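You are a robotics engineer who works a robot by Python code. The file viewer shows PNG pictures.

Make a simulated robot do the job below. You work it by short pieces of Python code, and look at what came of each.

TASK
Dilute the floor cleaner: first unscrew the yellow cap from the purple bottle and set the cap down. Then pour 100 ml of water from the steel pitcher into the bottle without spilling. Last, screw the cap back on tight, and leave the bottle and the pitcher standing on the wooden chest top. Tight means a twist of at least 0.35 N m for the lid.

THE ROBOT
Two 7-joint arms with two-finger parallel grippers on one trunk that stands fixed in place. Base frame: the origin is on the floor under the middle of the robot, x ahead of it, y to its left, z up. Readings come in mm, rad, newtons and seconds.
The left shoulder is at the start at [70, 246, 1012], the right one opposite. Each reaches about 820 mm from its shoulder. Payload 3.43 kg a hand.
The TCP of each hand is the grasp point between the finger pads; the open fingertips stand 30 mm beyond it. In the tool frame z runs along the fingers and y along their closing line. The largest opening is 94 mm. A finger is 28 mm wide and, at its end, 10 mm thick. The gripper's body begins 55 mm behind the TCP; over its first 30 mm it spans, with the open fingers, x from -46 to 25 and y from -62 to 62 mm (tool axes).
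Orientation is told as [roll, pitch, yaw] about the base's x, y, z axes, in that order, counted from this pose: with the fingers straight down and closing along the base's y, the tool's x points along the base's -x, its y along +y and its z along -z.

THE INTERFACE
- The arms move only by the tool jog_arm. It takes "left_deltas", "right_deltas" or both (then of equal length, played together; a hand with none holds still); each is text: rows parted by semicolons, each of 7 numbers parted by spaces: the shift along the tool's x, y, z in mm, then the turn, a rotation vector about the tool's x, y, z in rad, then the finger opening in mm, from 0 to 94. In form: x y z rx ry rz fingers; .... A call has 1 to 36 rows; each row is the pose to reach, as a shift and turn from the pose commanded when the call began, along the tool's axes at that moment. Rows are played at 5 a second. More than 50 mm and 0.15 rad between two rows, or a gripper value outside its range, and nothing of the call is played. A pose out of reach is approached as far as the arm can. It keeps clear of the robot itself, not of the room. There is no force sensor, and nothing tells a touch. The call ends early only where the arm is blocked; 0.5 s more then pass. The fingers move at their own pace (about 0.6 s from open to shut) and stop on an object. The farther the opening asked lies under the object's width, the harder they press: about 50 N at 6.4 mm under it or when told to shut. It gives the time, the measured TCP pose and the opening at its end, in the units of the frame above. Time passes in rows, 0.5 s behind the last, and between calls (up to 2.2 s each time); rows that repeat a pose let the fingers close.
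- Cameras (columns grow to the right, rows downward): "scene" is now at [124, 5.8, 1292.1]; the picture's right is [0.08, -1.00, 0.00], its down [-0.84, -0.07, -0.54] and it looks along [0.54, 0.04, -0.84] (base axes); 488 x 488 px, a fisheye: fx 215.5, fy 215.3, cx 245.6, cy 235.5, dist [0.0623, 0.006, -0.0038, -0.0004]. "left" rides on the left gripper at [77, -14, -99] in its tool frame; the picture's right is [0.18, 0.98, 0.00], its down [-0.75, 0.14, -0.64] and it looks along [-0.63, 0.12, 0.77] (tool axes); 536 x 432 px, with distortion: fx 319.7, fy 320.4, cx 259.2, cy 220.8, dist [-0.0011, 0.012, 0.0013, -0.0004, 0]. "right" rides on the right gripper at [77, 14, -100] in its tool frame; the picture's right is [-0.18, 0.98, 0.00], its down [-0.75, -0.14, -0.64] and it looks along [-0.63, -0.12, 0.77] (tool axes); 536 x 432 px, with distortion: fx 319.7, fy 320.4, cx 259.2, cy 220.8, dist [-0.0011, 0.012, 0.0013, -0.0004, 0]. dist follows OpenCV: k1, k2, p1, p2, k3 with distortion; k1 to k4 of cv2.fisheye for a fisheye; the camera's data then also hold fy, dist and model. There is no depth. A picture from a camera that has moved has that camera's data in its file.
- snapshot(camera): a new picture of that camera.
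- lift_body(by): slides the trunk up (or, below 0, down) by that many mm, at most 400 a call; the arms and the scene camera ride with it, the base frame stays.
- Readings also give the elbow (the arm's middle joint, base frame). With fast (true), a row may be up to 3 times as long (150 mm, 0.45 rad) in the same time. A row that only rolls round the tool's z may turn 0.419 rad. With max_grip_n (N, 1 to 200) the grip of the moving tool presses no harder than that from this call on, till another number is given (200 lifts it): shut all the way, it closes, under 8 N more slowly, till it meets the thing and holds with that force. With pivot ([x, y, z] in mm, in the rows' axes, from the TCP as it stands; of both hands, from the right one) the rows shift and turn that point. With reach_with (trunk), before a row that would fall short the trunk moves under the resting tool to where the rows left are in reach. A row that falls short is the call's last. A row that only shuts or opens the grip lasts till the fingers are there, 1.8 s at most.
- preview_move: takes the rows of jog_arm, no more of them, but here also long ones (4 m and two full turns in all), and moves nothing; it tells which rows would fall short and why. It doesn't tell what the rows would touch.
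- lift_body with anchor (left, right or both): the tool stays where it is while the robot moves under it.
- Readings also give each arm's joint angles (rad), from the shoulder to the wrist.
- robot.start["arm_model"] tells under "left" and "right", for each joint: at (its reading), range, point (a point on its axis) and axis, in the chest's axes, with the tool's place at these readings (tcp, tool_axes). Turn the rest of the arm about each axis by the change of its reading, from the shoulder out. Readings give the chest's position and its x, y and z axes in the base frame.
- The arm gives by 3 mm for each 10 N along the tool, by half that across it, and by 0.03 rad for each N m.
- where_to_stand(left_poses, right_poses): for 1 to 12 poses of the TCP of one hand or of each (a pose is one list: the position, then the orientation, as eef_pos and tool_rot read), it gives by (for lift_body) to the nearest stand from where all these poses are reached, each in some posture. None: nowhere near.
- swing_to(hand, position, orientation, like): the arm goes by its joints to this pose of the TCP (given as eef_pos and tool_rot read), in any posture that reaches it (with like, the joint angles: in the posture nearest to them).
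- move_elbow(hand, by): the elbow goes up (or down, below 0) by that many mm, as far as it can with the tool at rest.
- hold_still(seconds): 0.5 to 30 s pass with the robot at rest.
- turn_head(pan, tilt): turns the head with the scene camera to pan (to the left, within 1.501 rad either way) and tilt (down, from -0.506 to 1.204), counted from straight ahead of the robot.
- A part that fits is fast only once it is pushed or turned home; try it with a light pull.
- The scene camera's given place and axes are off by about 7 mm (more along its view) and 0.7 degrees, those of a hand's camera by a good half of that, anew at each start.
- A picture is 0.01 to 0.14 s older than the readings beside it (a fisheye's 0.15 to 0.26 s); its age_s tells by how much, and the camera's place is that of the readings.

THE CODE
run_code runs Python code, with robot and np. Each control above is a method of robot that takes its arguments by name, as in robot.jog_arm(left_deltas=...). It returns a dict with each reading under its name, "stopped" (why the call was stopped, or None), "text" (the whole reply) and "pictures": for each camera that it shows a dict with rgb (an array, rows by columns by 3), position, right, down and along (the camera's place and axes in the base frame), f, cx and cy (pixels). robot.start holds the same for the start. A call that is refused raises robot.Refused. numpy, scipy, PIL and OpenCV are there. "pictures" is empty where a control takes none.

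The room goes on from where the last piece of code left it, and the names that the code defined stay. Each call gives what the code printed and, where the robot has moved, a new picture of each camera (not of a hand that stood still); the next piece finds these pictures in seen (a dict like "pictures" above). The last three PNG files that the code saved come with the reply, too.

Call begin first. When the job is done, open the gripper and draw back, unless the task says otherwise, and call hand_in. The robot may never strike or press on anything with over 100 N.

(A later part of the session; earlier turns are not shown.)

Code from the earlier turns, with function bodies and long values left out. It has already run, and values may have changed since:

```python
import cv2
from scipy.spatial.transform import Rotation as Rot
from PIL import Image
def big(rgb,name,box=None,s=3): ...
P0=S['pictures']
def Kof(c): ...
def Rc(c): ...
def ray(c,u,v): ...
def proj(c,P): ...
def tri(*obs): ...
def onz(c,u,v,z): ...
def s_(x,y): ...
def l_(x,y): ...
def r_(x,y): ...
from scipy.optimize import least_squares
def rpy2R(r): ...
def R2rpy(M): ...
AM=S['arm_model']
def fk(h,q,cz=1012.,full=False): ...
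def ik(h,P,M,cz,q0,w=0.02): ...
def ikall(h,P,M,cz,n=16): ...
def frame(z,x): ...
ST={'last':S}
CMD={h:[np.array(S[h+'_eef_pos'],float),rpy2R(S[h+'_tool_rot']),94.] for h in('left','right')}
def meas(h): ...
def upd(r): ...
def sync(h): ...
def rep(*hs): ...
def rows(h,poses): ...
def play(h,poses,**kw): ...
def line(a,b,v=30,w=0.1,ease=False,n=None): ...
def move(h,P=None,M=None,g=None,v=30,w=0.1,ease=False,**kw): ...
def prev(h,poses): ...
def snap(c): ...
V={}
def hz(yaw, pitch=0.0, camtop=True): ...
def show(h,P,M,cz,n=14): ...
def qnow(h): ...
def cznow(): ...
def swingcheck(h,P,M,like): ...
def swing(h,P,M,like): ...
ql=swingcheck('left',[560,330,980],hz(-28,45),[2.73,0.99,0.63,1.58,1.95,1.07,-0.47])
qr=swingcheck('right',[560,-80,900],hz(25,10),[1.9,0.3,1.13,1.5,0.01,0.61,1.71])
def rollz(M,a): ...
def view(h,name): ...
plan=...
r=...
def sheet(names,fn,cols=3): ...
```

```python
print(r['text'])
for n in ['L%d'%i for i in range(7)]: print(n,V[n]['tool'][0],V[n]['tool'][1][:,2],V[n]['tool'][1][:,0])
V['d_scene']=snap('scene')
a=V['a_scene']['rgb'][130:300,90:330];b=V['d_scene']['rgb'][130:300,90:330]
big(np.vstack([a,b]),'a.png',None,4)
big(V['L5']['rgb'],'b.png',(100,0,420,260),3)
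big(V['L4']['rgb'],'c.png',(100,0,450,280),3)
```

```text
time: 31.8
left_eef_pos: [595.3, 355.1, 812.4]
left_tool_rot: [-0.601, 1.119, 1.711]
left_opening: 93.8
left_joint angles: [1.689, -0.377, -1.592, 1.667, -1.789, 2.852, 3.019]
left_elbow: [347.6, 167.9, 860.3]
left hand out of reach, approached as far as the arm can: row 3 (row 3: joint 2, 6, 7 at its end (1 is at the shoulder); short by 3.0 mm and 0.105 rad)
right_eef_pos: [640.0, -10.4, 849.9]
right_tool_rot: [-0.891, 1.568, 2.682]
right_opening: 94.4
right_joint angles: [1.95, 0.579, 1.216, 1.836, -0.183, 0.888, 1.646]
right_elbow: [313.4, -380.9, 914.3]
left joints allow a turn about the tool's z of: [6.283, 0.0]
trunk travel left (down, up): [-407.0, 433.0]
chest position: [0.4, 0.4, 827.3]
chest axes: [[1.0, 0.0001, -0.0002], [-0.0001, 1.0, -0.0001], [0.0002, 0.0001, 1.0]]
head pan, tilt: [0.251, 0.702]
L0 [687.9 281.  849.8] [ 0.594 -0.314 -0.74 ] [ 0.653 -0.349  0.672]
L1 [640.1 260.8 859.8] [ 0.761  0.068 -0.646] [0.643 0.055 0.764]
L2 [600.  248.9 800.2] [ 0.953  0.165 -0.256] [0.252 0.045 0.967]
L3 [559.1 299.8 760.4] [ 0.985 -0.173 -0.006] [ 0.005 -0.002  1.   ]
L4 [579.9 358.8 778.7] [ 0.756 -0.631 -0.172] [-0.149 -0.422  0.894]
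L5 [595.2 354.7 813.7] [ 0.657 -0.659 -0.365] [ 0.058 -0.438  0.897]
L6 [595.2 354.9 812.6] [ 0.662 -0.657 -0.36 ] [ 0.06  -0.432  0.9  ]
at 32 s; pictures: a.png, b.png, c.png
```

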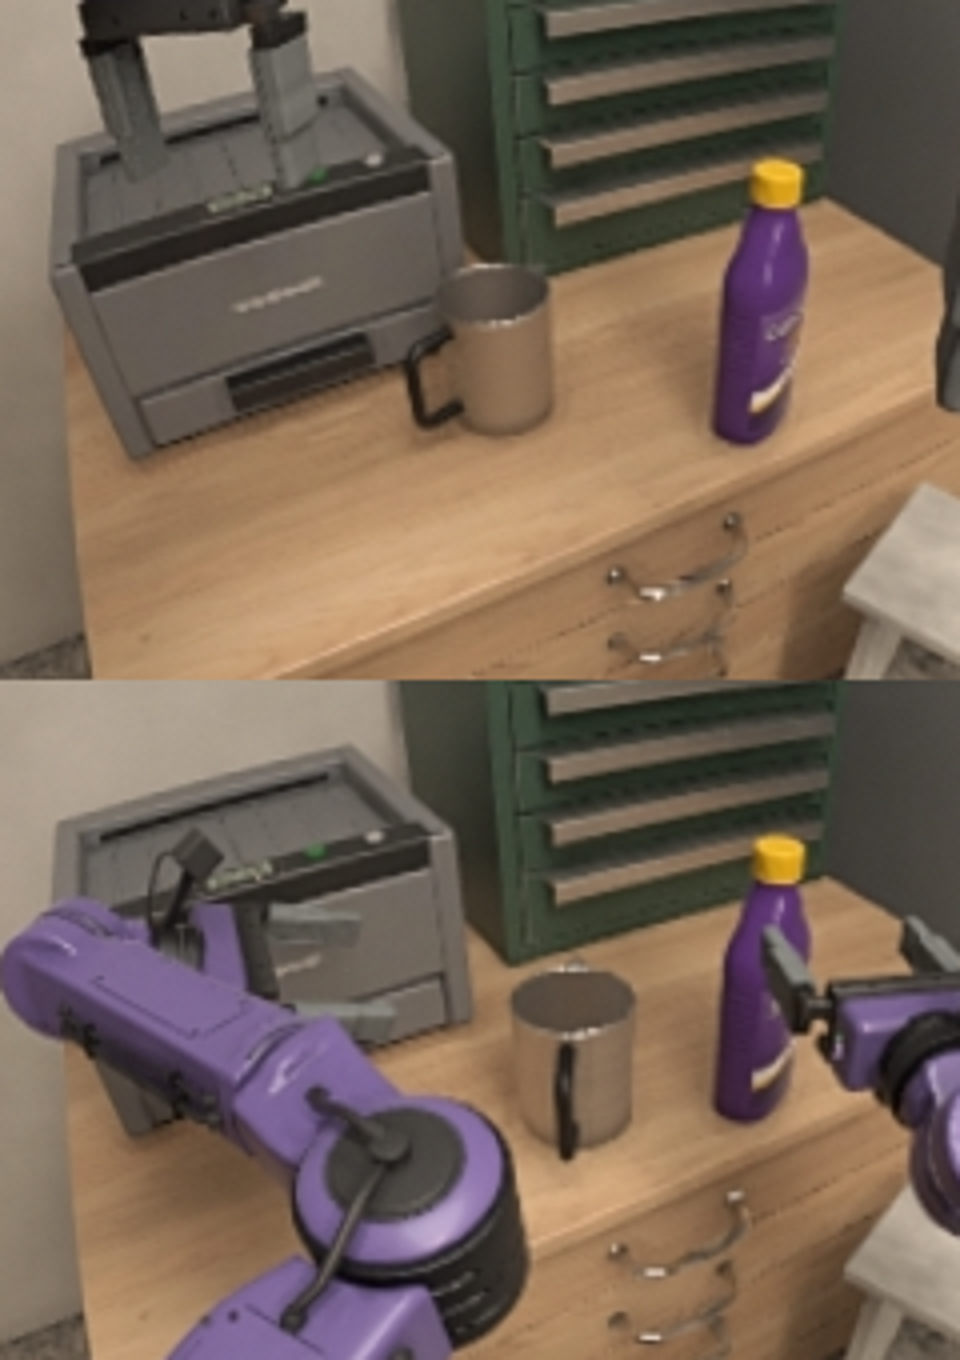

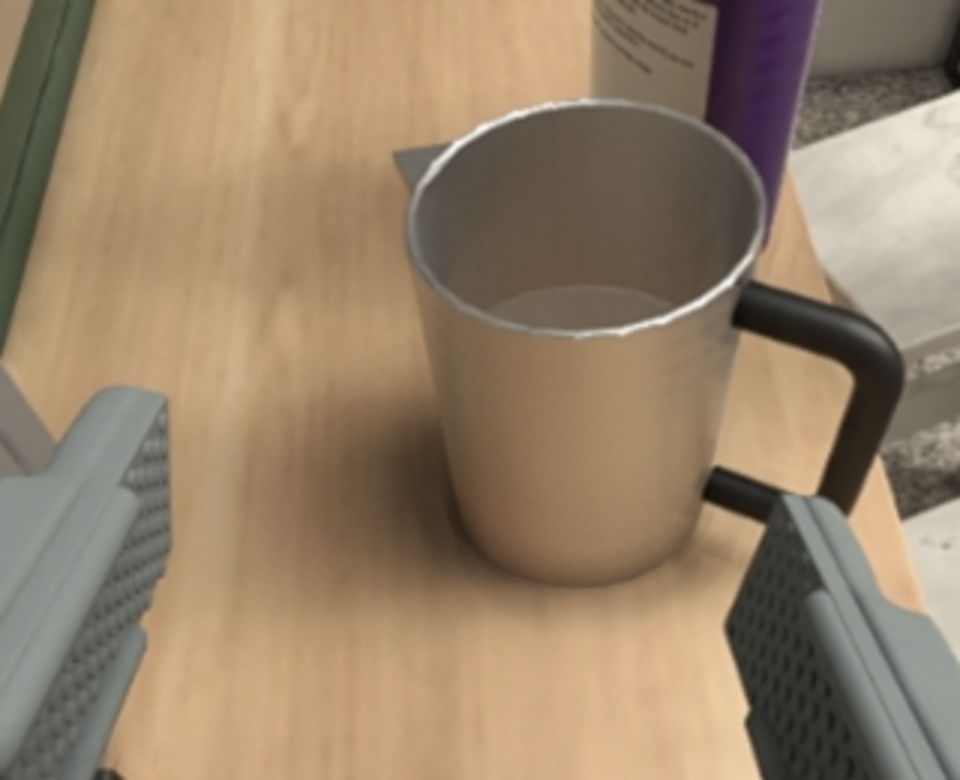

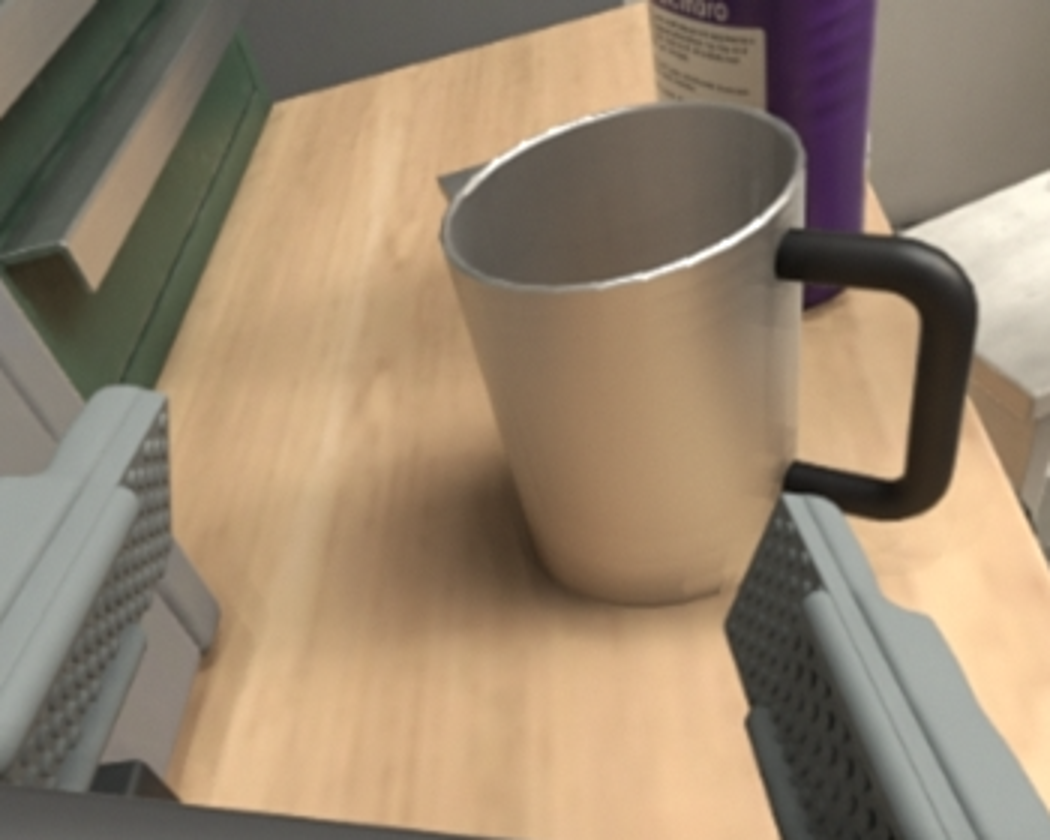

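```python
def jac(h,q):
    m=AM[h];Rr=np.eye(3);t=np.zeros(3);ps=[];ax=[]
    for i in range(7):
        p=np.array(m['point'][i]);a=np.array(m['axis'][i]);a=a/np.linalg.norm(a)
        ps.append(Rr@p+t);ax.append(Rr@a)
        Ri,_=cv2.Rodrigues(a*(q[i]-m['at'][i]))
        t=Rr@(p-Ri@p)+t;Rr=Rr@Ri
    P=Rr@np.array(m['tcp'])+t;M=Rr@np.array(m['tool_axes']).T
    J=np.array([np.r_[np.cross(a,P-p)/300,a] for p,a in zip(ps,ax)]).T
    return P,M,J
def track(h,q,poses,cz):
    q=np.array(q,float);out=[]
    for p,m,g in poses:
        for it in range(25):
            P,M,J=jac(h,q);e=np.r_[(np.array(p)-[0,0,cz]-P)/300,Rot.from_matrix(m@M.T).as_rotvec()]
            if np.linalg.norm(e)<2e-4: break
            dq=J.T@np.linalg.solve(J@J.T+1e-4*np.eye(6),e);q=q+dq*min(1,0.1/np.abs(dq).max())
        out.append(q.copy())
    return np.array(out)
def assess(h,Q,q0):
    rg=np.array(AM[h]['range']);mar=np.minimum(Q-rg[:,0],rg[:,1]-Q).min(0)
    step=np.abs(np.diff(np.vstack([q0,Q]),axis=0)).max(0)
    sv=min(np.linalg.svd(jac(h,q)[2])[1][-1] for q in Q)
    return mar,step,np.abs(Q[:,5]).min(),sv
q=[2.854,1.002,0.712,1.548,1.873,1.316,-0.499];a=(np.array([560,330,980.]),hz(-28,45),94)
for p,m in [([640,305,840],hz(-28,40))]+plan[:5]:
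    b=(np.array(p,float),m,94);Q=track('left',q,line(a,b,30,.12,True),832);print(Q[-1].round(2),[np.round(x,2) for x in assess('left',Q,q)]);q=Q[-1];a=b
print(Q.round(2))
print(track('right',[2.311,0.88,1.119,2.166,0.363,0.829,1.339],line((np.array([560,-80,900.]),hz(25,10),94),([640,-10,850],hz(25,0),94),10),832)[-1])
sync('left')
```

```text
[ 2.49  1.    0.73  1.6   1.92  0.79 -0.35] [array([0.12, 1.4 , 1.84, 0.9 , 0.94, 1.56, 2.5 ]), array([0.06, 0.01, 0.01, 0.02, 0.01, 0.09, 0.03]), np.float64(0.79), np.float64(0.27)]
[ 2.33  0.72  0.81  1.26  2.04  0.99 -0.49] [array([0.52, 1.12, 1.76, 0.99, 0.83, 1.87, 2.51]), array([0.08, 0.14, 0.04, 0.17, 0.06, 0.1 , 0.07]), np.float64(0.83), np.float64(0.27)]
[2.74 0.51 0.42 1.73 1.55 0.72 0.85] [array([0.23, 0.91, 1.77, 0.78, 0.84, 1.9 , 2.15]), array([0.09, 0.06, 0.09, 0.1 , 0.1 , 0.07, 0.27]), np.float64(0.71), np.float64(0.25)]
[2.7  0.51 0.33 2.15 0.21 1.05 2.  ] [array([0.17, 0.86, 2.17, 0.36, 1.38, 1.81, 1.  ]), array([0.04, 0.04, 0.06, 0.12, 0.42, 0.17, 0.38]), np.float64(0.61), np.float64(0.2)]
[ 2.74  1.03 -0.    2.26 -0.86  0.97  2.26] [array([0.22, 0.94, 2.26, 0.25, 2.  , 1.8 , 0.74]), array([0.02, 0.14, 0.09, 0.04, 0.27, 0.04, 0.06]), np.float64(0.97), np.float64(0.27)]
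[ 2.83  0.92 -0.19  1.8  -2.26  0.82  3.32] [array([-0.  ,  1.32,  2.37,  0.26,  0.6 ,  1.91, -0.32]), array([0.06, 0.1 , 0.05, 0.08, 0.34, 0.14, 0.29]), np.float64(0.49), np.float64(0.16)]
[[ 2.76  1.04 -0.02  2.25 -0.88  0.95  2.27]
 [ 2.79  1.05 -0.05  2.23 -0.93  0.88  2.32]
 [ 2.85  1.08 -0.1   2.19 -1.04  0.76  2.4 ]
 [ 2.91  1.13 -0.14  2.14 -1.2   0.62  2.54]
 [ 2.97  1.18 -0.17  2.07 -1.48  0.49  2.77]
 [ 2.95  1.12 -0.18  1.99 -1.82  0.52  3.07]
 [ 2.9   1.02 -0.19  1.92 -2.03  0.64  3.22]
 [ 2.87  0.96 -0.19  1.86 -2.16  0.74  3.29]
 [ 2.84  0.93 -0.19  1.82 -2.24  0.8   3.31]
 [ 2.83  0.92 -0.19  1.8  -2.26  0.82  3.32]]
[ 1.937  0.579  1.214  1.835 -0.206  0.887  1.656]
at 32 s; pictures: none, as the robot has not moved
```

```python
class Bad(Exception): pass
def check(h,poses,minmar=0.12):
    q0=qnow(h);Q=track(h,q0,poses,cznow());mar,step,j6,sv=assess(h,Q,q0)
    rg=np.array(AM[h]['range']);m0=np.minimum(q0-rg[:,0],rg[:,1]-q0)
    if np.any(mar<np.minimum(minmar,m0-0.02)) or step[:6].max()>0.28 or j6<0.35 or sv<0.07:
        raise Bad('margin %s step %s j6 %.2f sv %.2f end %s'%(mar.round(2),step.round(2),j6,sv,Q[-1].round(2)))
    return Q
def play(h,poses,tol=6,**kw):
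    check(h,poses)
    for i in range(0,len(poses),36):
        ch=poses[i:i+36];Q=check(h,ch);txt=rows(h,ch)
        pv=robot.preview_move(**{h+'_deltas':txt})['text'];ST['pv']=pv
        if 'short' in pv and 'none' not in pv.lower() and 'no row' not in pv.lower(): raise Bad(pv)
        r=upd(robot.jog_arm(**{h+'_deltas':txt},**kw))
        if r['stopped'] or 'out of reach' in r['text']:
            sync(h);raise Bad(r['text'])
        CMD[h]=[np.array(ch[-1][0],float),ch[-1][1],ch[-1][2]]
        dq=np.abs(qnow(h)-Q[-1]).max();e=np.linalg.norm(meas(h)[0]-CMD[h][0])
        if dq>0.35 or e>tol: raise Bad('after move: dq %.2f err %.1f\n%s'%(dq,e,r['text']))
    return r
def lift(by,anchor=None):
    z0=cznow()
    r=upd(robot.lift_body(by=by,**({'anchor':anchor} if anchor else {})))
    if r['stopped']: print(r['text'])
    for h in('left','right'):
        if anchor not in(h,'both'): sync(h)
    return r
lift(220);rep()
print(robot.preview_move(left_deltas='0 0 -5 0 0 0 94')['text'])
print(robot.preview_move(right_deltas='0 0 -5 0 0 0 94')['text'])
print('rim',onz(V['d_scene'],90+573/4,130+(997-680)/4,748),'spout',tri((V['L4'],100+438/3,178/3),(V['d_scene'],90+573/4,130+(958-680)/4)),'handle',tri((V['L4'],100+945/3,280/3),(V['d_scene'],90+565/4,130+(1062-680)/4)))
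show('left',[620,180,725],hz(17,0),900)
show('left',[540,260,980],hz(10,30),cznow())
```

```text
left [ 594.3  355.8 1032.3] [-0.601  1.119  1.709] open 93.8 q [ 1.693 -0.377 -1.593  1.667 -1.799  2.859  3.014] elb [344.8, 168.0, 1078.5] err [0. 0. 0.] [0. 0. 0.]
right [ 640.2  -10.8 1069.5] [-0.91   1.566  2.665] open 94.4 q [ 1.951  0.579  1.22   1.834 -0.175  0.885  1.641] elb [312.0, -381.4, 1130.9] err [0. 0. 0.] [0. 0. 0.]
t 35.9 cz 1044.6 stopped None
every row is in reach
every row is in reach
rim [698.2 207.9 748. ] spout (array([757.5, 226.1, 747.4]), [0.7, 0.7]) handle (array([614.4, 191.7, 736.7]), [8.4, 8.4])
left [620, 180, 725] 900 8
    [ 1.22  0.71  1.47  1.84 -0.94  1.8   1.25] [292. 413. 815.]
    [ 1.46  0.67  1.19  1.84 -0.83  1.87  1.38] [312. 403. 863.]
    [ 0.57  0.57  2.21  1.84  2.84 -1.47 -1.31] [224. 381. 694.]
    [ 1.93  0.34  0.62  1.84 -2.36 -1.88 -0.1 ] [340. 325. 975.]
    [ 0.44  0.46  2.37  1.84  2.71 -1.35 -1.46] [203. 357. 666.]
    [ 2.08  0.06  0.39  1.84 -2.18 -1.77  0.11] [ 336.  252. 1018.]
    [ 1.72  0.54  0.89  1.84 -2.57 -1.91 -0.34] [330. 376. 919.]
    [ 1.78  0.49  0.81  1.84 -0.6   1.91  1.64] [334. 364. 935.]
left [540, 260, 980] 1044.6 9
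    [1.73 1.24 1.51 2.31 0.19 1.55 0.92] [ 191.  510. 1062.]
    [2.8  0.75 0.35 2.31 0.52 1.02 1.63] [ 170.  436. 1242.]
    [2.95 0.12 0.08 2.31 0.46 0.57 2.46] [ 155.  277. 1321.]
    [1.99 1.22 1.24 2.31 0.25 1.49 1.01] [ 189.  508. 1087.]
    [ 2.21  1.18  1.01  2.31 -2.03 -1.43 -1.23] [ 186.  505. 1111.]
    [ 2.95  0.12  0.08  2.31 -2.4  -0.57 -0.4 ] [ 155.  278. 1321.]
    [-1.13  1.92 -1.93  2.31 -2.03 -1.49 -1.26] [ 188.  508. 1089.]
    [ 0.98  1.14  2.29  2.31 -2.07 -1.74 -1.44] [198. 500. 983.]
    [1.86 1.23 1.38 2.31 0.22 1.52 0.96] [ 190.  510. 1074.]
at 36 s; pictures: scene, right, left
```

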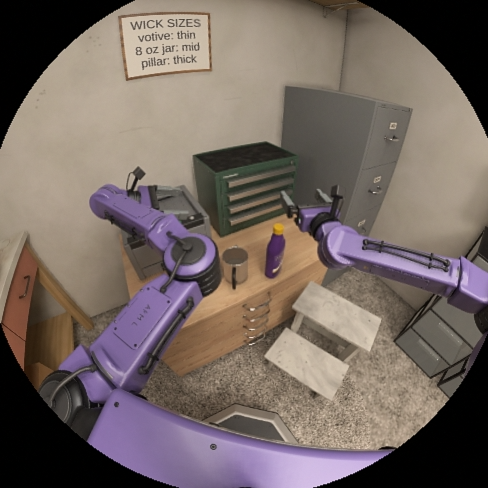

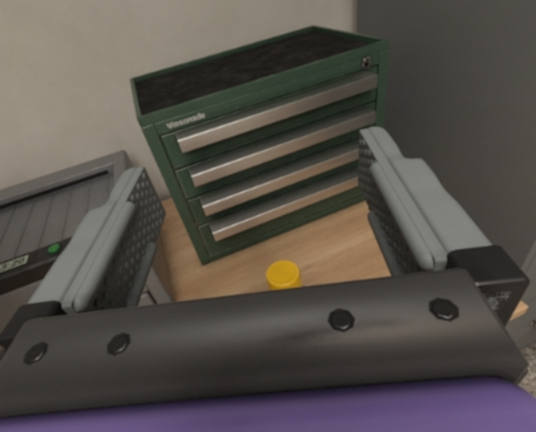

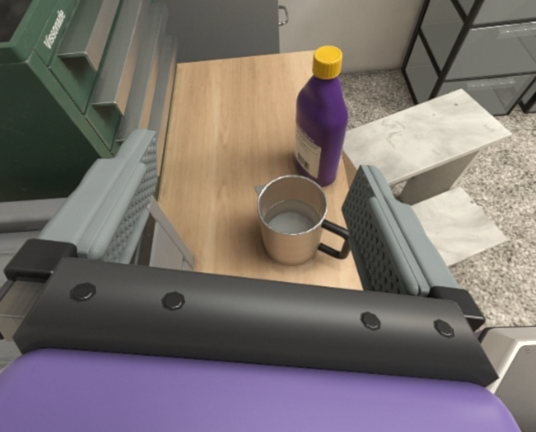

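```python
view('left','L7');view('right','R0')
ql=swingcheck('left',[600,260,1080],hz(0,30),[1.99,1.0,1.24,2.0,0.25,1.49,1.01])
```

```text
[2.07 1.13 1.39 2.   0.67 1.28 0.68] 0.0
  tcp [ 594.  356. 1034.] cam [ 532.  387. 1138.] wr [ 467.  480. 1102.] el [ 348.  167. 1079.]
  tcp [570. 444. 940.] cam [ 463.  458. 1005.] wr [402. 534. 937.] el [ 358.  236. 1085.]
  tcp [544. 480. 853.] cam [432. 435. 891.] wr [359. 480. 808.] el [ 352.  299. 1091.]
  tcp [535. 459. 790.] cam [463. 369. 841.] wr [372. 364. 765.] el [ 334.  355. 1099.]
  tcp [556. 388. 784.] cam [528. 304. 872.] wr [426. 259. 831.] el [ 304.  407. 1107.]
  tcp [598. 303. 878.] cam [579. 260. 994.] wr [467. 220. 988.] el [ 262.  454. 1114.]
  tcp [ 600.  260. 1080.] cam [ 553.  260. 1196.] wr [ 435.  260. 1175.] el [ 204.  495. 1112.]
at 36 s; pictures: none, as the robot has not moved
```

```python
def jpath(h,qs,cz):
    for a,b in zip(qs[:-1],qs[1:]):
        for s in np.linspace(0,1,5):
            p,m,pts=fk(h,np.array(a)*(1-s)+np.array(b)*s,cz,True);print('  tcp',p.round(0),'cam',(p+m@[77,0,-99]).round(0),'wr',pts[5].round(0),'el',pts[3].round(0))
        print()
qm1=[2.5,0.1,-0.6,1.6,-1.0,2.0,2.2];qm2=[2.65,0.7,0.45,1.75,0.1,1.5,1.3]
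jpath('left',[qnow('left'),qm1,qm2,ql],cznow())
```

```text
tcp [ 594.  356. 1034.] cam [ 532.  387. 1138.] wr [ 467.  480. 1102.] el [ 348.  167. 1079.]
  tcp [ 596.  396. 1065.] cam [ 499.  422. 1140.] wr [ 450.  516. 1086.] el [ 344.  200. 1130.]
  tcp [ 604.  423. 1104.] cam [ 483.  435. 1138.] wr [ 448.  527. 1071.] el [ 328.  232. 1179.]
  tcp [ 613.  439. 1156.] cam [ 488.  428. 1147.] wr [ 461.  514. 1070.] el [ 299.  263. 1223.]
  tcp [ 617.  445. 1224.] cam [ 505.  406. 1184.] wr [ 483.  482. 1095.] el [ 261.  292. 1259.]

  tcp [ 617.  445. 1224.] cam [ 505.  406. 1184.] wr [ 483.  482. 1095.] el [ 261.  292. 1259.]
  tcp [ 626.  467. 1200.] cam [ 530.  393. 1168.] wr [ 500.  437. 1061.] el [ 251.  327. 1258.]
  tcp [ 633.  472. 1176.] cam [ 553.  376. 1173.] wr [ 512.  382. 1061.] el [ 238.  361. 1253.]
  tcp [ 639.  456. 1162.] cam [ 569.  358. 1196.] wr [ 514.  330. 1094.] el [ 221.  393. 1246.]
  tcp [ 640.  420. 1170.] cam [ 572.  339. 1237.] wr [ 501.  292. 1155.] el [ 202.  423. 1235.]

  tcp [ 640.  420. 1170.] cam [ 572.  339. 1237.] wr [ 501.  292. 1155.] el [ 202.  423. 1235.]
  tcp [ 647.  363. 1112.] cam [ 584.  304. 1203.] wr [ 491.  260. 1144.] el [ 215.  442. 1203.]
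  tcp [ 639.  315. 1080.] cam [ 583.  277. 1186.] wr [ 476.  244. 1147.] el [ 220.  461. 1171.]
  tcp [ 622.  279. 1071.] cam [ 572.  263. 1185.] wr [ 457.  245. 1159.] el [ 216.  479. 1140.]
  tcp [ 600.  260. 1080.] cam [ 553.  260. 1196.] wr [ 435.  260. 1175.] el [ 204.  495. 1112.]
at 36 s; pictures: none, as the robot has not moved
```

```python
for q in (qm1,qm2,ql):
    p,m=fk('left',q,cznow());swing('left',p,m,q)
    if np.abs(qnow('left')-q).max()>0.5: print('other posture');break
```

```text
left [ 616.6  444.7 1222.6] [-2.387  0.368  0.933] open 93.8 q [ 2.506  0.119 -0.581  1.604 -1.023  2.004  2.18 ] elb [263.6, 297.8, 1262.2] err [-0.7 -0.  -1.4] [-0.001  0.001 -0.001]
t 38.0 cz 1048.2 stopped None
left [ 641.2  419.1 1173.1] [-1.983  1.375  1.911] open 93.8 q [2.644 0.707 0.461 1.749 0.094 1.51  1.286] elb [199.5, 423.7, 1235.1] err [ 0.7 -0.6 -0.1] [0.001 0.002 0.006]
t 40.3 cz 1048.5 stopped None
left [ 600.2  260.3 1084.4] [-0.003  1.046  3.139] open 93.8 q [2.093 1.127 1.37  2.004 0.675 1.272 0.682] elb [201.8, 491.7, 1119.5] err [0.2 0.3 0.5] [0.002 0.001 0.   ]
t 42.4 cz 1048.8 stopped None
at 42 s; pictures: scene, left
```

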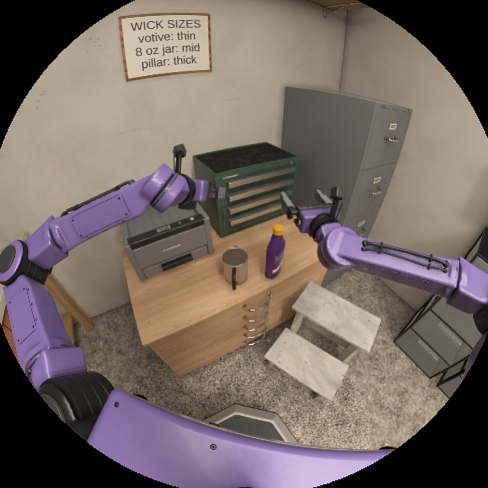

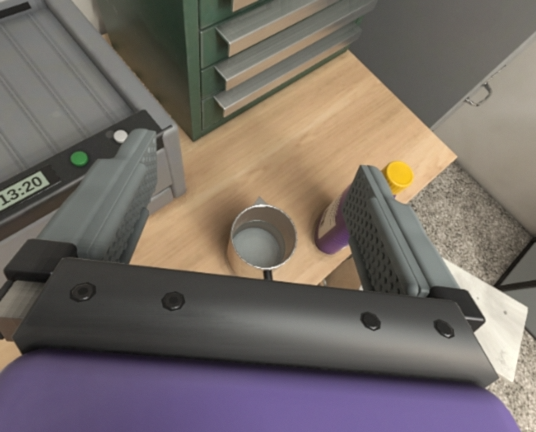

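```python
view('left','L8')
V['s_left']=P0['left'];V['s_right']=P0['right']
LN=['s_left','a_left','b_left','c_left']+['L%d'%i for i in (0,1,2,3,4,5,7,8)]
def gmask(h):
    m=np.full((432,536),255,np.uint8)
    if h=='left': poly=[(0,250),(95,152),(160,120),(165,255),(335,275),(335,200),(358,158),(420,198),(490,290),(536,400),(536,432),(0,432)]
    else: poly=[(0,300),(80,210),(135,160),(172,205),(150,295),(360,275),(352,120),(425,150),(536,260),(536,432),(0,432)]
    cv2.fillPoly(m,[np.array(poly)],0);return m
sift=cv2.SIFT_create(contrastThreshold=0.008)
def feats(c,h):
    g=cv2.cvtColor(c['rgb'],cv2.COLOR_RGB2GRAY);g=cv2.createCLAHE(2.0,(6,6)).apply(g)
    k,d=sift.detectAndCompute(g,gmask(h));p=np.array([x.pt for x in k])-0.25
    n=cv2.undistortPoints(p.reshape(-1,1,2),Kof(c),np.array(c['dist'])).reshape(-1,2)
    return p,np.c_[n,np.ones(len(n))],d
def epi(Ra,ta,Rb,tb,na,nb):
    da=na@Ra.T;db=nb@Rb.T;t=(tb-ta)/np.linalg.norm(tb-ta)
    num=np.einsum('ij,ij->i',np.cross(t,da),db)
    g1=(np.cross(t,da)@Rb)[:,:2];g2=(np.cross(db,t)@Ra)[:,:2]
    return 320*num/np.sqrt((g1**2).sum(1)+(g2**2).sum(1))
def matchall(names,h):
    F={n:feats(V[n],h) for n in names};bf=cv2.BFMatcher();MM=[]
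    for i,a in enumerate(names):
        for b in names[i+1:]:
            if np.linalg.norm(V[a]['position']-V[b]['position'])<15: continue
            ms=[m for m,n in bf.knnMatch(F[a][2],F[b][2],k=2) if m.distance<0.78*n.distance]
            if len(ms)<4: continue
            na=F[a][1][[m.queryIdx for m in ms]];nb=F[b][1][[m.trainIdx for m in ms]]
            e=epi(Rc(V[a]),V[a]['position'],Rc(V[b]),V[b]['position'],na,nb);ok=np.abs(e)<6
            if ok.sum()>=6: MM.append((a,b,na[ok],nb[ok]))
    return MM
def calib(names,MM):
    def cam(x,n):
        i=names.index(n);d=x[6+6*i:12+6*i];c=V[n];R_=Rc(c)
        return R_@Rot.from_rotvec(x[3:6]/1000).as_matrix()@Rot.from_rotvec(d[3:]/1000).as_matrix(),c['position']+R_@x[:3]+d[:3]
    def f(x):
        C={n:cam(x,n) for n in names}
        e=np.concatenate([epi(*C[a],*C[b],na,nb) for a,b,na,nb in MM])/0.5
        e=np.sign(e)*np.sqrt(np.log1p(e**2))
        return np.r_[e,x[:3]/3,x[3:6]/5,(x[6:].reshape(-1,6)/[.6,.6,.6,2,2,2]).ravel()]
    r=least_squares(f,np.zeros(6+6*len(names)),max_nfev=40)
    sd=np.sqrt(np.diag(np.linalg.inv(r.jac.T@r.jac)))[:6]
    print('mount',r.x[:6].round(2),'sd',sd.round(2),'cost',r.cost,'from',0.5*(f(r.x*0)**2).sum());print(r.x[6:].reshape(-1,6).round(1))
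    return r.x
ML=matchall(LN,'left');print([(a,b,len(n)) for a,b,n,_ in ML])
xl=calib(LN,ML)
```

```text
[('s_left', 'a_left', 291), ('s_left', 'b_left', 40), ('s_left', 'c_left', 21), ('s_left', 'L0', 7), ('s_left', 'L1', 10), ('s_left', 'L2', 7), ('s_left', 'L4', 10), ('s_left', 'L5', 22), ('s_left', 'L7', 13), ('s_left', 'L8', 23), ('a_left', 'b_left', 17), ('a_left', 'c_left', 6), ('a_left', 'L1', 7), ('a_left', 'L2', 11), ('a_left', 'L4', 13), ('a_left', 'L5', 14), ('b_left', 'c_left', 225), ('b_left', 'L0', 117), ('b_left', 'L1', 73), ('b_left', 'L2', 17), ('b_left', 'L3', 12), ('b_left', 'L4', 11), ('b_left', 'L5', 68), ('b_left', 'L7', 162), ('b_left', 'L8', 45), ('c_left', 'L0', 225), ('c_left', 'L1', 85), ('c_left', 'L2', 7), ('c_left', 'L3', 17), ('c_left', 'L4', 12), ('c_left', 'L5', 56), ('c_left', 'L7', 101), ('c_left', 'L8', 16), ('L0', 'L1', 63), ('L0', 'L2', 9), ('L0', 'L3', 7), ('L0', 'L4', 11), ('L0', 'L5', 28), ('L0', 'L7', 50), ('L0', 'L8', 17), ('L1', 'L2', 47), ('L1', 'L3', 16), ('L1', 'L4', 13), ('L1', 'L5', 66), ('L1', 'L7', 48), ('L1', 'L8', 50), ('L2', 'L3', 35), ('L2', 'L4', 19), ('L2', 'L5', 34), ('L2', 'L7', 30), ('L2', 'L8', 43), ('L3', 'L4', 37), ('L3', 'L5', 21), ('L4', 'L5', 119), ('L4', 'L7', 30), ('L4', 'L8', 15), ('L5', 'L7', 122), ('L5', 'L8', 37), ('L7', 'L8', 115)]
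mount [ 1.08  0.72 -3.66 -3.72 -0.13  7.94] sd [0.37 0.34 0.93 0.84 0.81 1.59] cost 855.9493267901967 from 1934.0178965024552
[[-0.5  0.1  0.2  0.6  0.7  0.8]
 [ 0.3 -0.3 -0.1  0.3 -2.  -0.7]
 [ 0.4  0.5  1.1 -2.5 -1.3 -0.7]
 [-0.8  0.4  0.   1.7  0.6  1.5]
 [ 0.4 -0.1  0.1  0.5 -0.8 -0.5]
 [-0.2  1.2  0.   0.6  0.8  1.1]
 [ 0.4 -0.6 -0.5  0.2 -0.2  0.5]
 [-0.  -0.5 -0.1 -0.4  1.9 -1. ]
 [ 0.5 -0.  -0.4 -0.4 -0.4  0.7]
 [-0.8 -0.1  0.7  0.8  0.5  0.7]
 [-0.2 -0.5 -0.7 -2.4 -0.5  0.4]
 [ 0.6 -0.2 -0.5  0.4  0.6 -1.4]]
at 42 s; pictures: none, as the robot has not moved
```

```python
MOUNT={'left':xl[:6],'right':np.zeros(6)}
def fix(c,h,d=None):
    x=MOUNT[h];R_=Rc(c);Rn=R_@Rot.from_rotvec(x[3:6]/1000).as_matrix();p=c['position']+R_@x[:3]
    if d is not None: Rn=Rn@Rot.from_rotvec(d[3:]/1000).as_matrix();p=p+d[:3]
    return {**c,'position':p,'right':Rn[:,0],'down':Rn[:,1],'along':Rn[:,2]}
C={n:fix(V[n],'left',xl[6+6*i:12+6*i]) for i,n in enumerate(LN)}
def circ(x,y,z,r,n=90,a0=0,a1=360):
    t=np.radians(np.linspace(a0,a1,n));return np.c_[x+r*np.cos(t),y+r*np.sin(t),z+0*t]
def overlay(c,curves,box,s=4,gain=1.):
    im=Image.fromarray(np.clip(c['rgb']*gain,0,255).astype(np.uint8)).crop(box);im=np.array(im.resize((im.width*s,im.height*s),Image.BICUBIC))
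    cols=[(255,0,0),(0,255,0),(0,128,255),(255,0,255),(255,255,0),(0,255,255)]
    for i,P in enumerate(curves):
        for u,v in proj(c,P):
            if np.isfinite(u) and abs(u)<2000 and abs(v)<2000: cv2.circle(im,(int(round((u-box[0]+.5)*s-.5)),int(round((v-box[1]+.5)*s-.5))),1 if len(P)>3 else 3,cols[i%6],-1)
    return im
def save(im,fn): Image.fromarray(im).save(fn)
def px(c,box,s): return lambda x,y:(c,box[0]+(x+.5)/s-.5,box[1]+(y+.5)/s-.5)
cl=px(C['c_left'],(130,0),4);bl=px(C['b_left'],(150,20),5)
print('spout',tri(cl(397,170),bl(360,86),(C['L0'],224,87),(C['L1'],811-536,74.5),(C['L2'],1353.5-1072,87)))
from scipy.ndimage import map_coordinates,gaussian_filter
def edgefit(c,P,Pout,mode,w=3,ch=None):
    g=c['rgb'].astype(float);g=g.mean(2) if ch is None else g@np.array(ch,float)
    g=gaussian_filter(g,0.6)
    a=proj(c,P);t=np.gradient(a,axis=0);n=np.c_[t[:,1],-t[:,0]];n/=np.linalg.norm(n,axis=1)[:,None]
    n*=np.sign(((proj(c,Pout)-a)*n).sum(1))[:,None]
    s=np.arange(-w,w+.01,.1);U=a[:,None,:]+s[None,:,None]*n[:,None,:]
    pr=map_coordinates(g,[U[...,1],U[...,0]],order=3,mode='nearest')
    sc={'ridge':pr,'valley':-pr,'up':np.gradient(pr,axis=1),'down':-np.gradient(pr,axis=1)}[mode]
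    k=sc.argmax(1);ok=(k>1)&(k<len(s)-2)
    return U[np.arange(len(a)),k][ok],sc.max(1)[ok]
def circres(c,pts,x,y,z,r):
    a=proj(c,circ(x,y,z,r,721));d=pts[:,None,:]-a[None];k=(d**2).sum(2).argmin(1);t=np.gradient(a,axis=0)[k];t/=np.linalg.norm(t,axis=1)[:,None]
    dd=pts-a[k];return dd[:,0]*t[:,1]-dd[:,1]*t[:,0]
PN=['b_left','c_left','L0','L1','L2','L3']
x=np.array([722,285,748,45.])
for w in (8,5,3,2):
    E={n:edgefit(C[n],circ(*x),circ(*x[:3],x[3]+2),'ridge',w,[0,0,1])[0] for n in PN}
    rr=least_squares(lambda x:np.concatenate([circres(C[n],E[n],*x) for n in PN]),x,loss='cauchy',f_scale=.7);x=rr.x;print(x,np.median(np.abs(rr.fun)))
rim0=x
save(overlay(C['L0'],[circ(*x,40)],(135,75,295,255),6,1.6),'a.png')
save(np.hstack([overlay(C['L2'],[circ(*x,40)],(125,60,315,270),4),overlay(C['L3'],[circ(*x,40)],(140,60,330,270),4)]),'b.png')
```

```text
spout (array([785.2, 257.9, 742.1]), [0.0, 0.4, 0.2, 0.3, 0.6])
[726.173 287.127 742.683  50.171] 0.2969003062750595
[726.237 287.275 742.548  50.241] 0.26291968746539823
[726.233 287.295 742.549  50.231] 0.21739452405380438
[726.224 287.379 742.537  50.186] 0.1884340264667136
at 42 s; pictures: a.png, b.png
```

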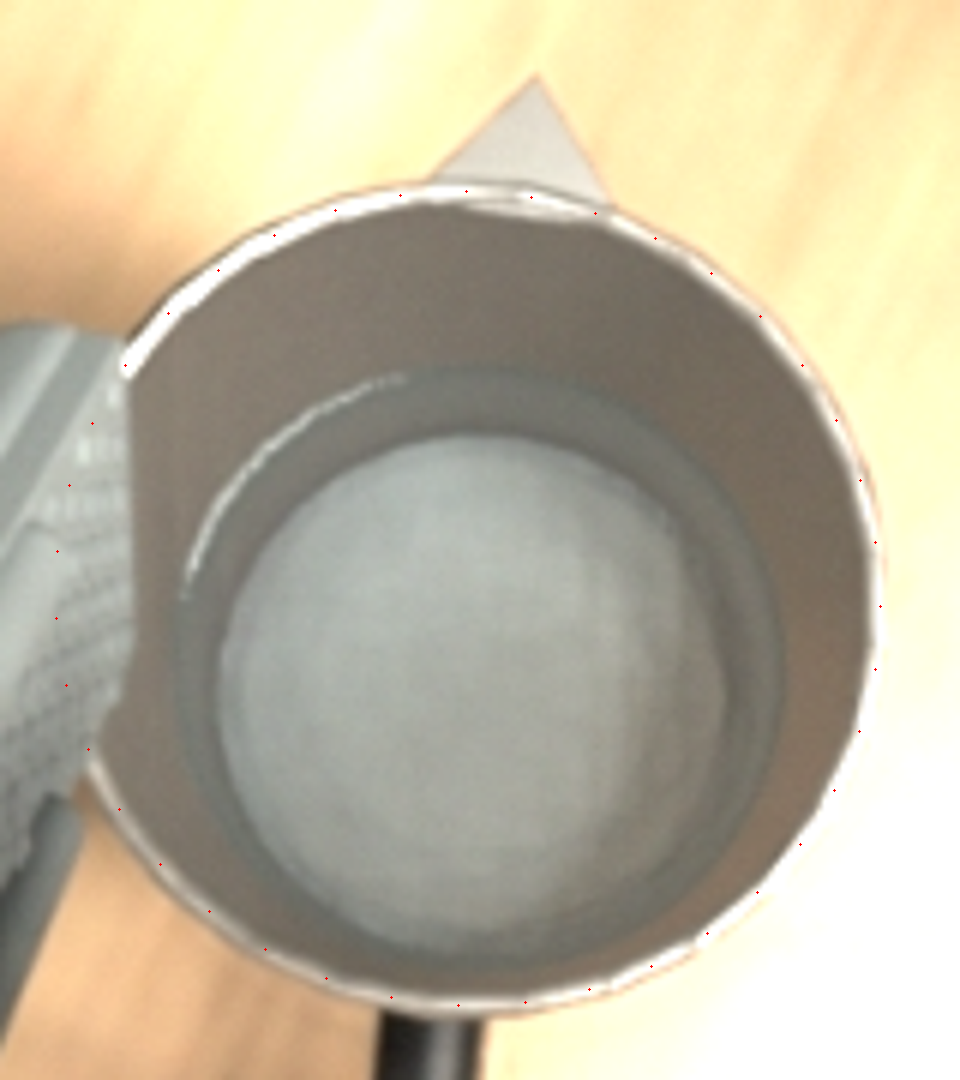

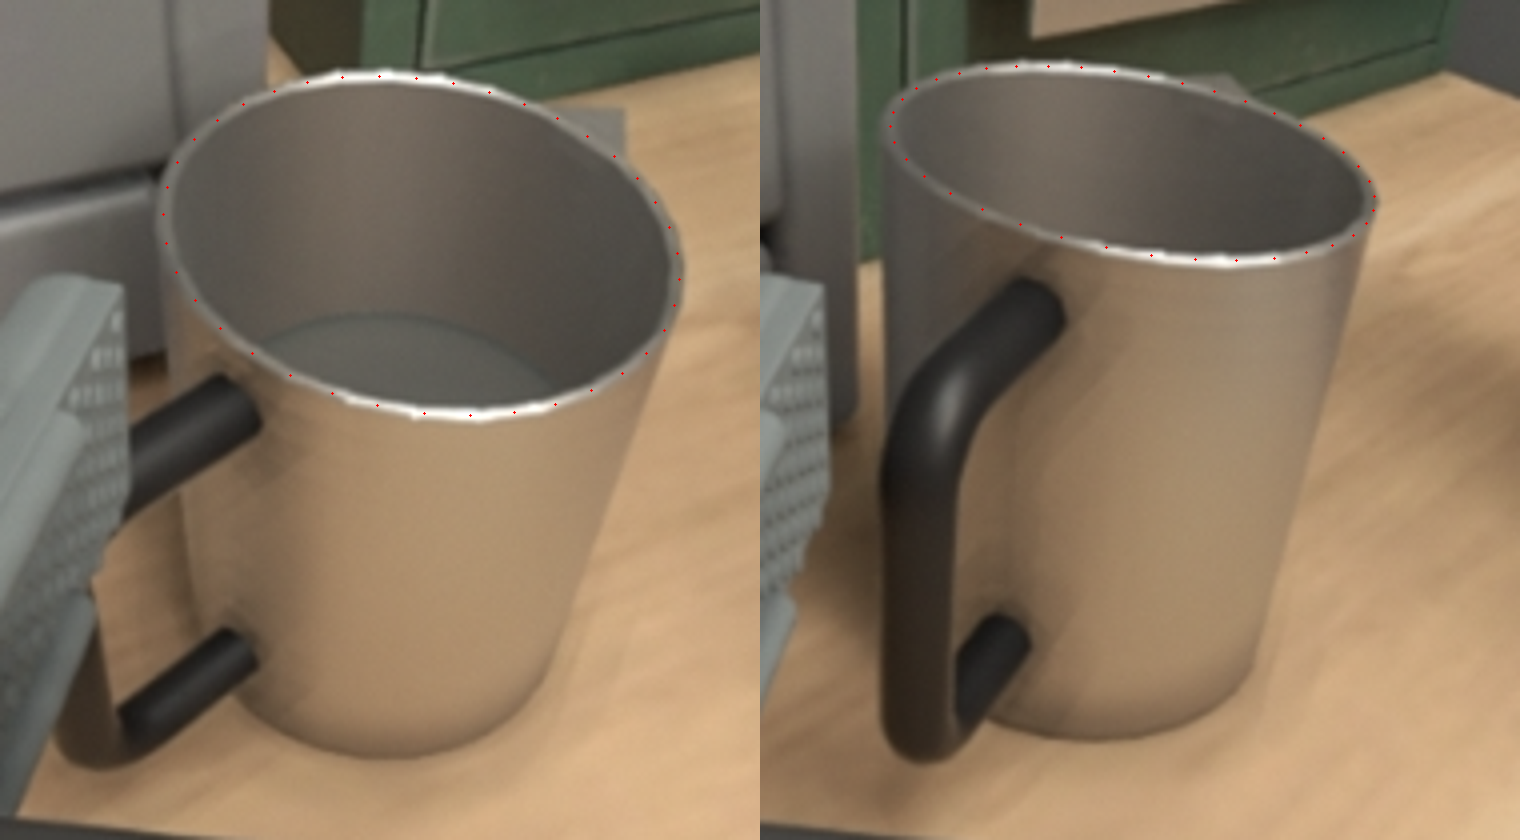

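```python
def visible_in(c,P,rim):
    o=c['position'];s=(rim[2]-P[:,2])/(o[2]-P[:,2]);q=P+(o-P)*s[:,None]
    return np.hypot(q[:,0]-rim[0],q[:,1]-rim[1])<rim[3]-4
def fitinner(names,rim,z,r,mode,ch,fixr=None,ws=(6,4,2.5,2),Cs=None,verbose=True):
    Cs=Cs or C
    for w in ws:
        E={}
        for n in names:
            P=circ(rim[0],rim[1],z,r,180);Po=circ(rim[0],rim[1],z,r+2,180);ok=visible_in(Cs[n],P,rim)
            c=Cs[n];g=gaussian_filter(c['rgb'].astype(float)@np.array(ch,float),0.7)
            a=proj(c,P);t=np.gradient(a,axis=0);nn=np.c_[t[:,1],-t[:,0]];nn/=np.linalg.norm(nn,axis=1)[:,None];nn*=np.sign(((proj(c,Po)-a)*nn).sum(1))[:,None]
            s=np.arange(-w,w+.01,.1);U=a[:,None,:]+s[None,:,None]*nn[:,None,:]
            pr=map_coordinates(g,[U[...,1],U[...,0]],order=3,mode='nearest');pr=gaussian_filter(pr,(1.0,0))
            scv={'ridge':pr,'valley':-pr,'up':np.gradient(pr,axis=1),'down':-np.gradient(pr,axis=1)}[mode];k=scv.argmax(1);ok&=(k>1)&(k<len(s)-2)
            if ok.sum()>5:E[n]=U[np.arange(len(a)),k][ok]
        f=lambda x:np.concatenate([circres(Cs[n],E[n],rim[0],rim[1],x[0],fixr or x[1]) for n in E])
        rr=least_squares(f,[z,r],loss='cauchy',f_scale=.5);z,r=rr.x[0],fixr or rr.x[1]
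    if verbose:
        print(mode,'z %.2f r %.2f med %.2f'%(z,r,np.median(np.abs(rr.fun))),{n:(len(E[n]),round(float(least_squares(lambda x:circres(Cs[n],E[n],rim[0],rim[1],x[0],r),[z],loss='cauchy',f_scale=.5).x[0]),2)) for n in E})
    return z,r
l0=px(C['L0'],(135,75),6);l2=px(C['L2'],(125,60),4);l3=px(C['L3'],(140,60),4)
def oncyl(obs,cen,r,far=True):
    o,d=ray(*obs);a=d[:2]@d[:2];b=2*d[:2]@(o[:2]-cen[:2]);c_=((o[:2]-cen[:2])**2).sum()-r*r
    t=(-b+(1 if far else -1)*np.sqrt(b*b-4*a*c_))/(2*a);return (o+d*t).round(1)
print('water',oncyl(l0(480,366),rim0,49),oncyl(l0(785,670),rim0,49),oncyl(l0(480,972),rim0,49),oncyl(l2(380,312),rim0,49))
print('floor',oncyl(l0(480,434),rim0,49),oncyl(l0(727,690),rim0,49),oncyl(l0(218,690),rim0,49))
print('base',oncyl(l2(390,759),rim0,51.3,False),oncyl(l3(1100-760,741),rim0,51.3,False))
print('handle root top',tri(l2(240,400),l3(1040-760,303)),'bot',tri(l2(242,645),l3(1010-760,632)))
def rimin(names,rim):
    return
zw,rw=fitinner(['b_left','c_left','L0','L1','L2'],rim0,668,49,'up',[1,0,-1])
zf,rf=fitinner(['b_left','c_left','L0','L1'],rim0,622,49,'down',[.33,.33,.33])
```

```text
water [772.5 271.4 672.2] [710.9 240.8 665.6] [681.  306.2 615.4] [771.7 305.7 677.5]
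floor [772.8 272.1 629.7] [717.4 239.2 584.8] [745.6 332.4 623.7]
base [677.5 271.4 622.4] [674.9 287.3 620. ]
handle root top (array([681.1, 309.8, 729. ]), [0.1, 0.1]) bot (array([681. , 310.3, 648.9]), [0.2, 0.2])
up z 679.35 r 47.71 med 0.30 {'b_left': (84, 680.1), 'c_left': (95, 679.1), 'L0': (168, 679.15), 'L1': (95, 679.95), 'L2': (52, 679.22)}
down z 639.48 r 46.17 med 0.21 {'b_left': (56, 639.16), 'c_left': (59, 639.81), 'L0': (151, 639.41), 'L1': (71, 639.39)}
at 42 s; pictures: none, as the robot has not moved
```

```python
def sil(obs,cen):
    o,d=ray(*obs);t=-((o[:2]-cen[:2])@d[:2])/(d[:2]@d[:2]);p=o+d*t
    return round(float(np.hypot(*(p[:2]-cen[:2]))),2),round(float(p[2]),1)
def rowedge(c,v,u0,u1,ch=(.33,.33,.33)):
    g=gaussian_filter(c['rgb'].astype(float),(1.0,0.6,0));s=np.arange(u0,u1,.05)
    pr=np.array([map_coordinates(g[...,k],[s*0+v,s],order=3) for k in range(3)]);gr=np.linalg.norm(np.gradient(pr,axis=1),axis=0)
    return s[gr.argmax()]
for n,vs in (('L3',range(118,230,12)),('L2',range(135,230,12))):
    c=C[n];out=[]
    for v in vs:
        us=np.arange(240,320,.5);rr_=np.array([sil((c,u,v),rim0)[0] for u in us]);k=np.where((rr_>50.3)&(us>260))[0][0]
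        u=rowedge(c,v,us[k]-4,us[k]+4);out.append(sil((c,u,v),rim0))
    print(n,out)
c=C['L3'];print([sil((c,rowedge(c,v,166,177),v),rim0) for v in range(95,165,10)])
for mode in('up','down'):
    for n in ['c_left','L0','L1','L2','L3']:
        r0=49 if mode=='up' else 51.4
        pts=edgefit(C[n],circ(*rim0[:3],r0),circ(*rim0[:3],r0+2),mode,1.8,[0,0,1])[0]
        print(mode,n,least_squares(lambda x:circres(C[n],pts,*rim0[:3],x[0]),[r0],loss='cauchy',f_scale=.5).x)
# chest top height from feature matches
zs=[]
for a,b,na,nb in ML:
    if np.linalg.norm(C[a]['position']-C[b]['position'])<90: continue
    for p,q in zip(na,nb):
        da=Rc(C[a])@p;db=Rc(C[b])@q;A=np.c_[da,-db];t,*_=np.linalg.lstsq(A,C[b]['position']-C[a]['position'],rcond=None)
        X=C[a]['position']+da*t[0]
        if np.linalg.norm(X-C[b]['position']-db*t[1])<0.7 and 600<X[2]<640: zs.append(X)
zs=np.array(zs);print(len(zs),np.percentile(zs[:,2],[10,25,50,75,90]))
print('corner FR',tri((C['L8'],457,157),(C['L7'],317,50) ),'tb',tri((C['L8'],193,141),(C['L1'],744-536,19),(C['c_left'],101,35)))
print('cap',tri((C['L8'],400,174),(C['L7'],329,54),px(C['s_left'],(0,50),3)(172,465)))
big(V['L7']['rgb'],'a.png',(270,30,370,200),6);big(V['L8']['rgb'],'b.png',(300,140,430,270),6)
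```

```text
L3 [(50.59, 737.3), (50.46, 726.4), (50.32, 714.9), (50.26, 702.9), (50.2, 690.2), (49.8, 676.6), (49.48, 662.2), (49.44, 647.2), (49.34, 631.1), (49.08, 613.9)]
L2 [(51.24, 744.9), (51.08, 732.4), (50.9, 718.8), (50.7, 704.0), (50.35, 687.8), (50.2, 670.1), (49.8, 650.4), (49.6, 628.8)]
[(50.88, 739.1), (51.57, 731.0), (54.72, 722.5), (51.86, 713.7), (51.58, 704.5), (51.4, 694.9), (51.31, 684.9)]
up c_left [49.258]
up L0 [49.285]
up L1 [49.032]
up L2 [48.612]
up L3 [48.514]
down c_left [51.013]
down L0 [50.878]
down L1 [51.075]
down L2 [51.317]
down L3 [52.4]
497 [613.762 616.66  618.182 620.044 623.258]
corner FR (array([1018.3, -281. ,  593.9]), [4.1, 4.1]) tb (array([934.9, 355.3, 602.5]), [1.9, 3.4, 1.9])
cap (array([765.2,  52.7, 866.6]), [1.1, 0.8, 1.2])
at 42 s; pictures: a.png, b.png
```

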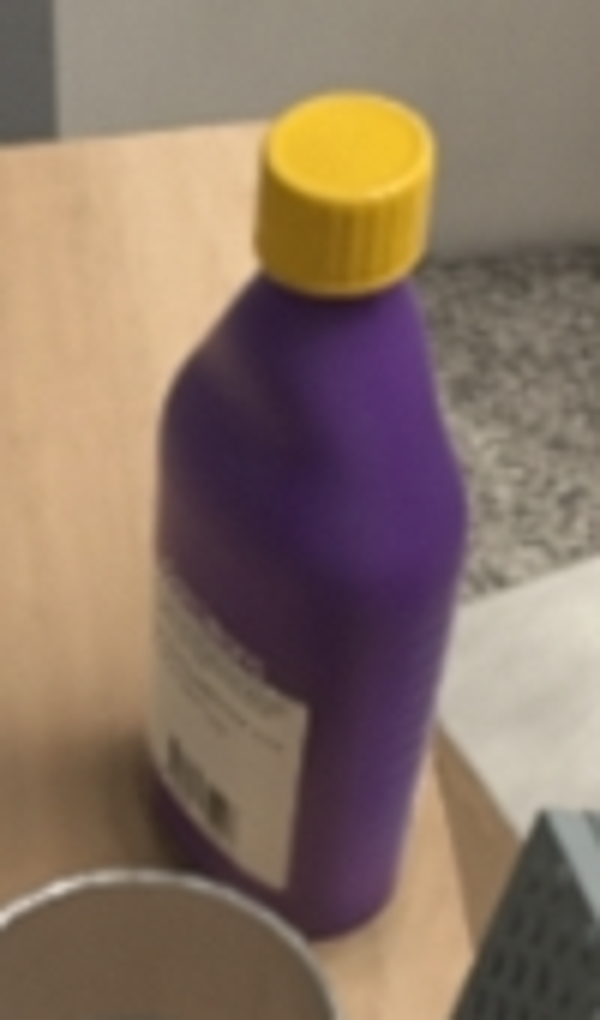

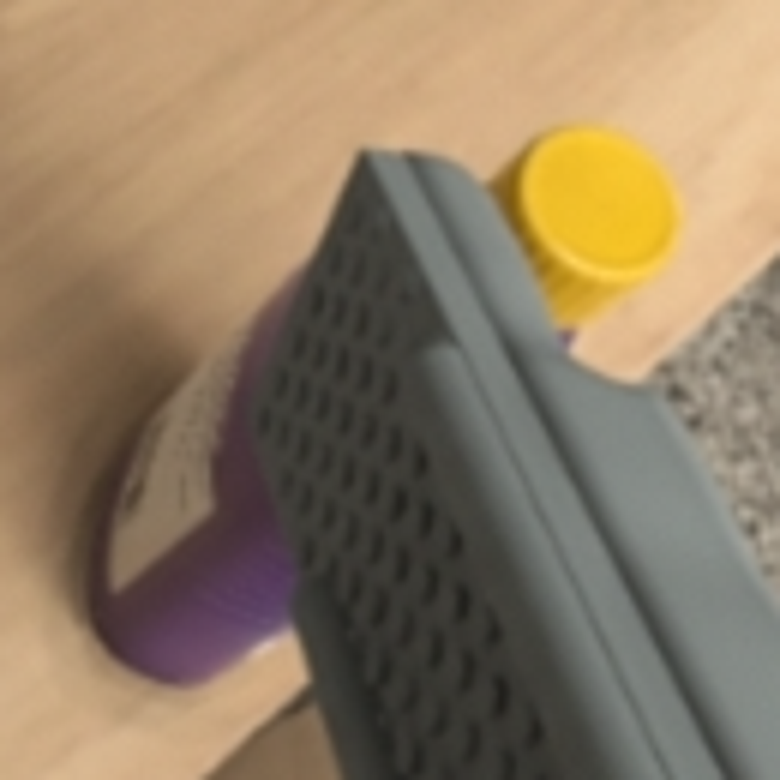

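```python
move('right',[600,-60,1060],hz(25,20),ease=True)
lift(-90);rep()
planr=[([640,-40,980],hz(25,35)),([660,-120,930],hz(55,20)),([640,-140,850],rollz(hz(55,5),20)),([590,-60,830],rollz(hz(30,0),-20)),([590,0,900],hz(10,10))]
q=qnow('right');a=CMD['right']
for p,m in planr:
    b=(np.array(p,float),m,94);Q=track('right',q,line(a,b,30,.1,True),cznow());print(Q[-1].round(2),[np.round(x,2) for x in assess('right',Q,q)]);q=Q[-1];a=b
```

```text
left [600.9 260.7 995.2] [0.001 1.048 3.138] open 93.8 q [2.094 1.127 1.365 2.005 0.674 1.271 0.686] elb [203.3, 492.9, 1029.1] err [0. 0. 0.] [0. 0. 0.]
right [600.4 -60.3 972.2] [ 0.005  1.227 -2.696] open 94.4 q [2.258 0.707 1.04  1.988 0.536 0.733 1.3  ] elb [261.1, -415.2, 1100.8] err [0. 0. 0.] [0. 0. 0.]
t 45.9 cz 959.9 stopped None
[2.31 0.47 1.01 1.64 1.31 0.72 0.72] [array([0.64, 0.88, 1.53, 0.56, 1.55, 2.14, 1.74]), array([0.03, 0.07, 0.02, 0.11, 0.25, 0.03, 0.18]), np.float64(0.67), np.float64(0.23)]
[ 1.67  0.88  1.54  1.54  2.11  0.56 -0.81] [array([0.66, 0.89, 1.03, 0.83, 0.75, 2.16, 2.19]), array([0.14, 0.07, 0.14, 0.04, 0.19, 0.08, 0.32]), np.float64(0.42), np.float64(0.15)]
[ 1.08  0.95  1.95  1.62  2.55  0.4  -1.13] [array([1.32, 1.29, 0.62, 0.89, 0.31, 2.31, 1.87]), array([0.13, 0.03, 0.1 , 0.02, 0.1 , 0.05, 0.08]), np.float64(0.4), np.float64(0.23)]
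[ 1.43  0.84  1.34  2.    2.81 -0.83 -1.29] [array([1.52, 1.24, 0.62, 0.52, 0.05, 2.03, 1.71]), array([0.11, 0.03, 0.15, 0.05, 0.08, 0.16, 0.07]), np.float64(0.01), np.float64(0.14)]
[ 1.43  0.51  1.63  1.96  3.66 -1.53 -1.21] [array([ 1.52,  0.91,  0.94,  0.49, -0.8 ,  1.34,  1.68]), array([0.01, 0.06, 0.05, 0.02, 0.15, 0.12, 0.03]), np.float64(0.85), np.float64(0.31)]
at 46 s; pictures: scene, right, left
```

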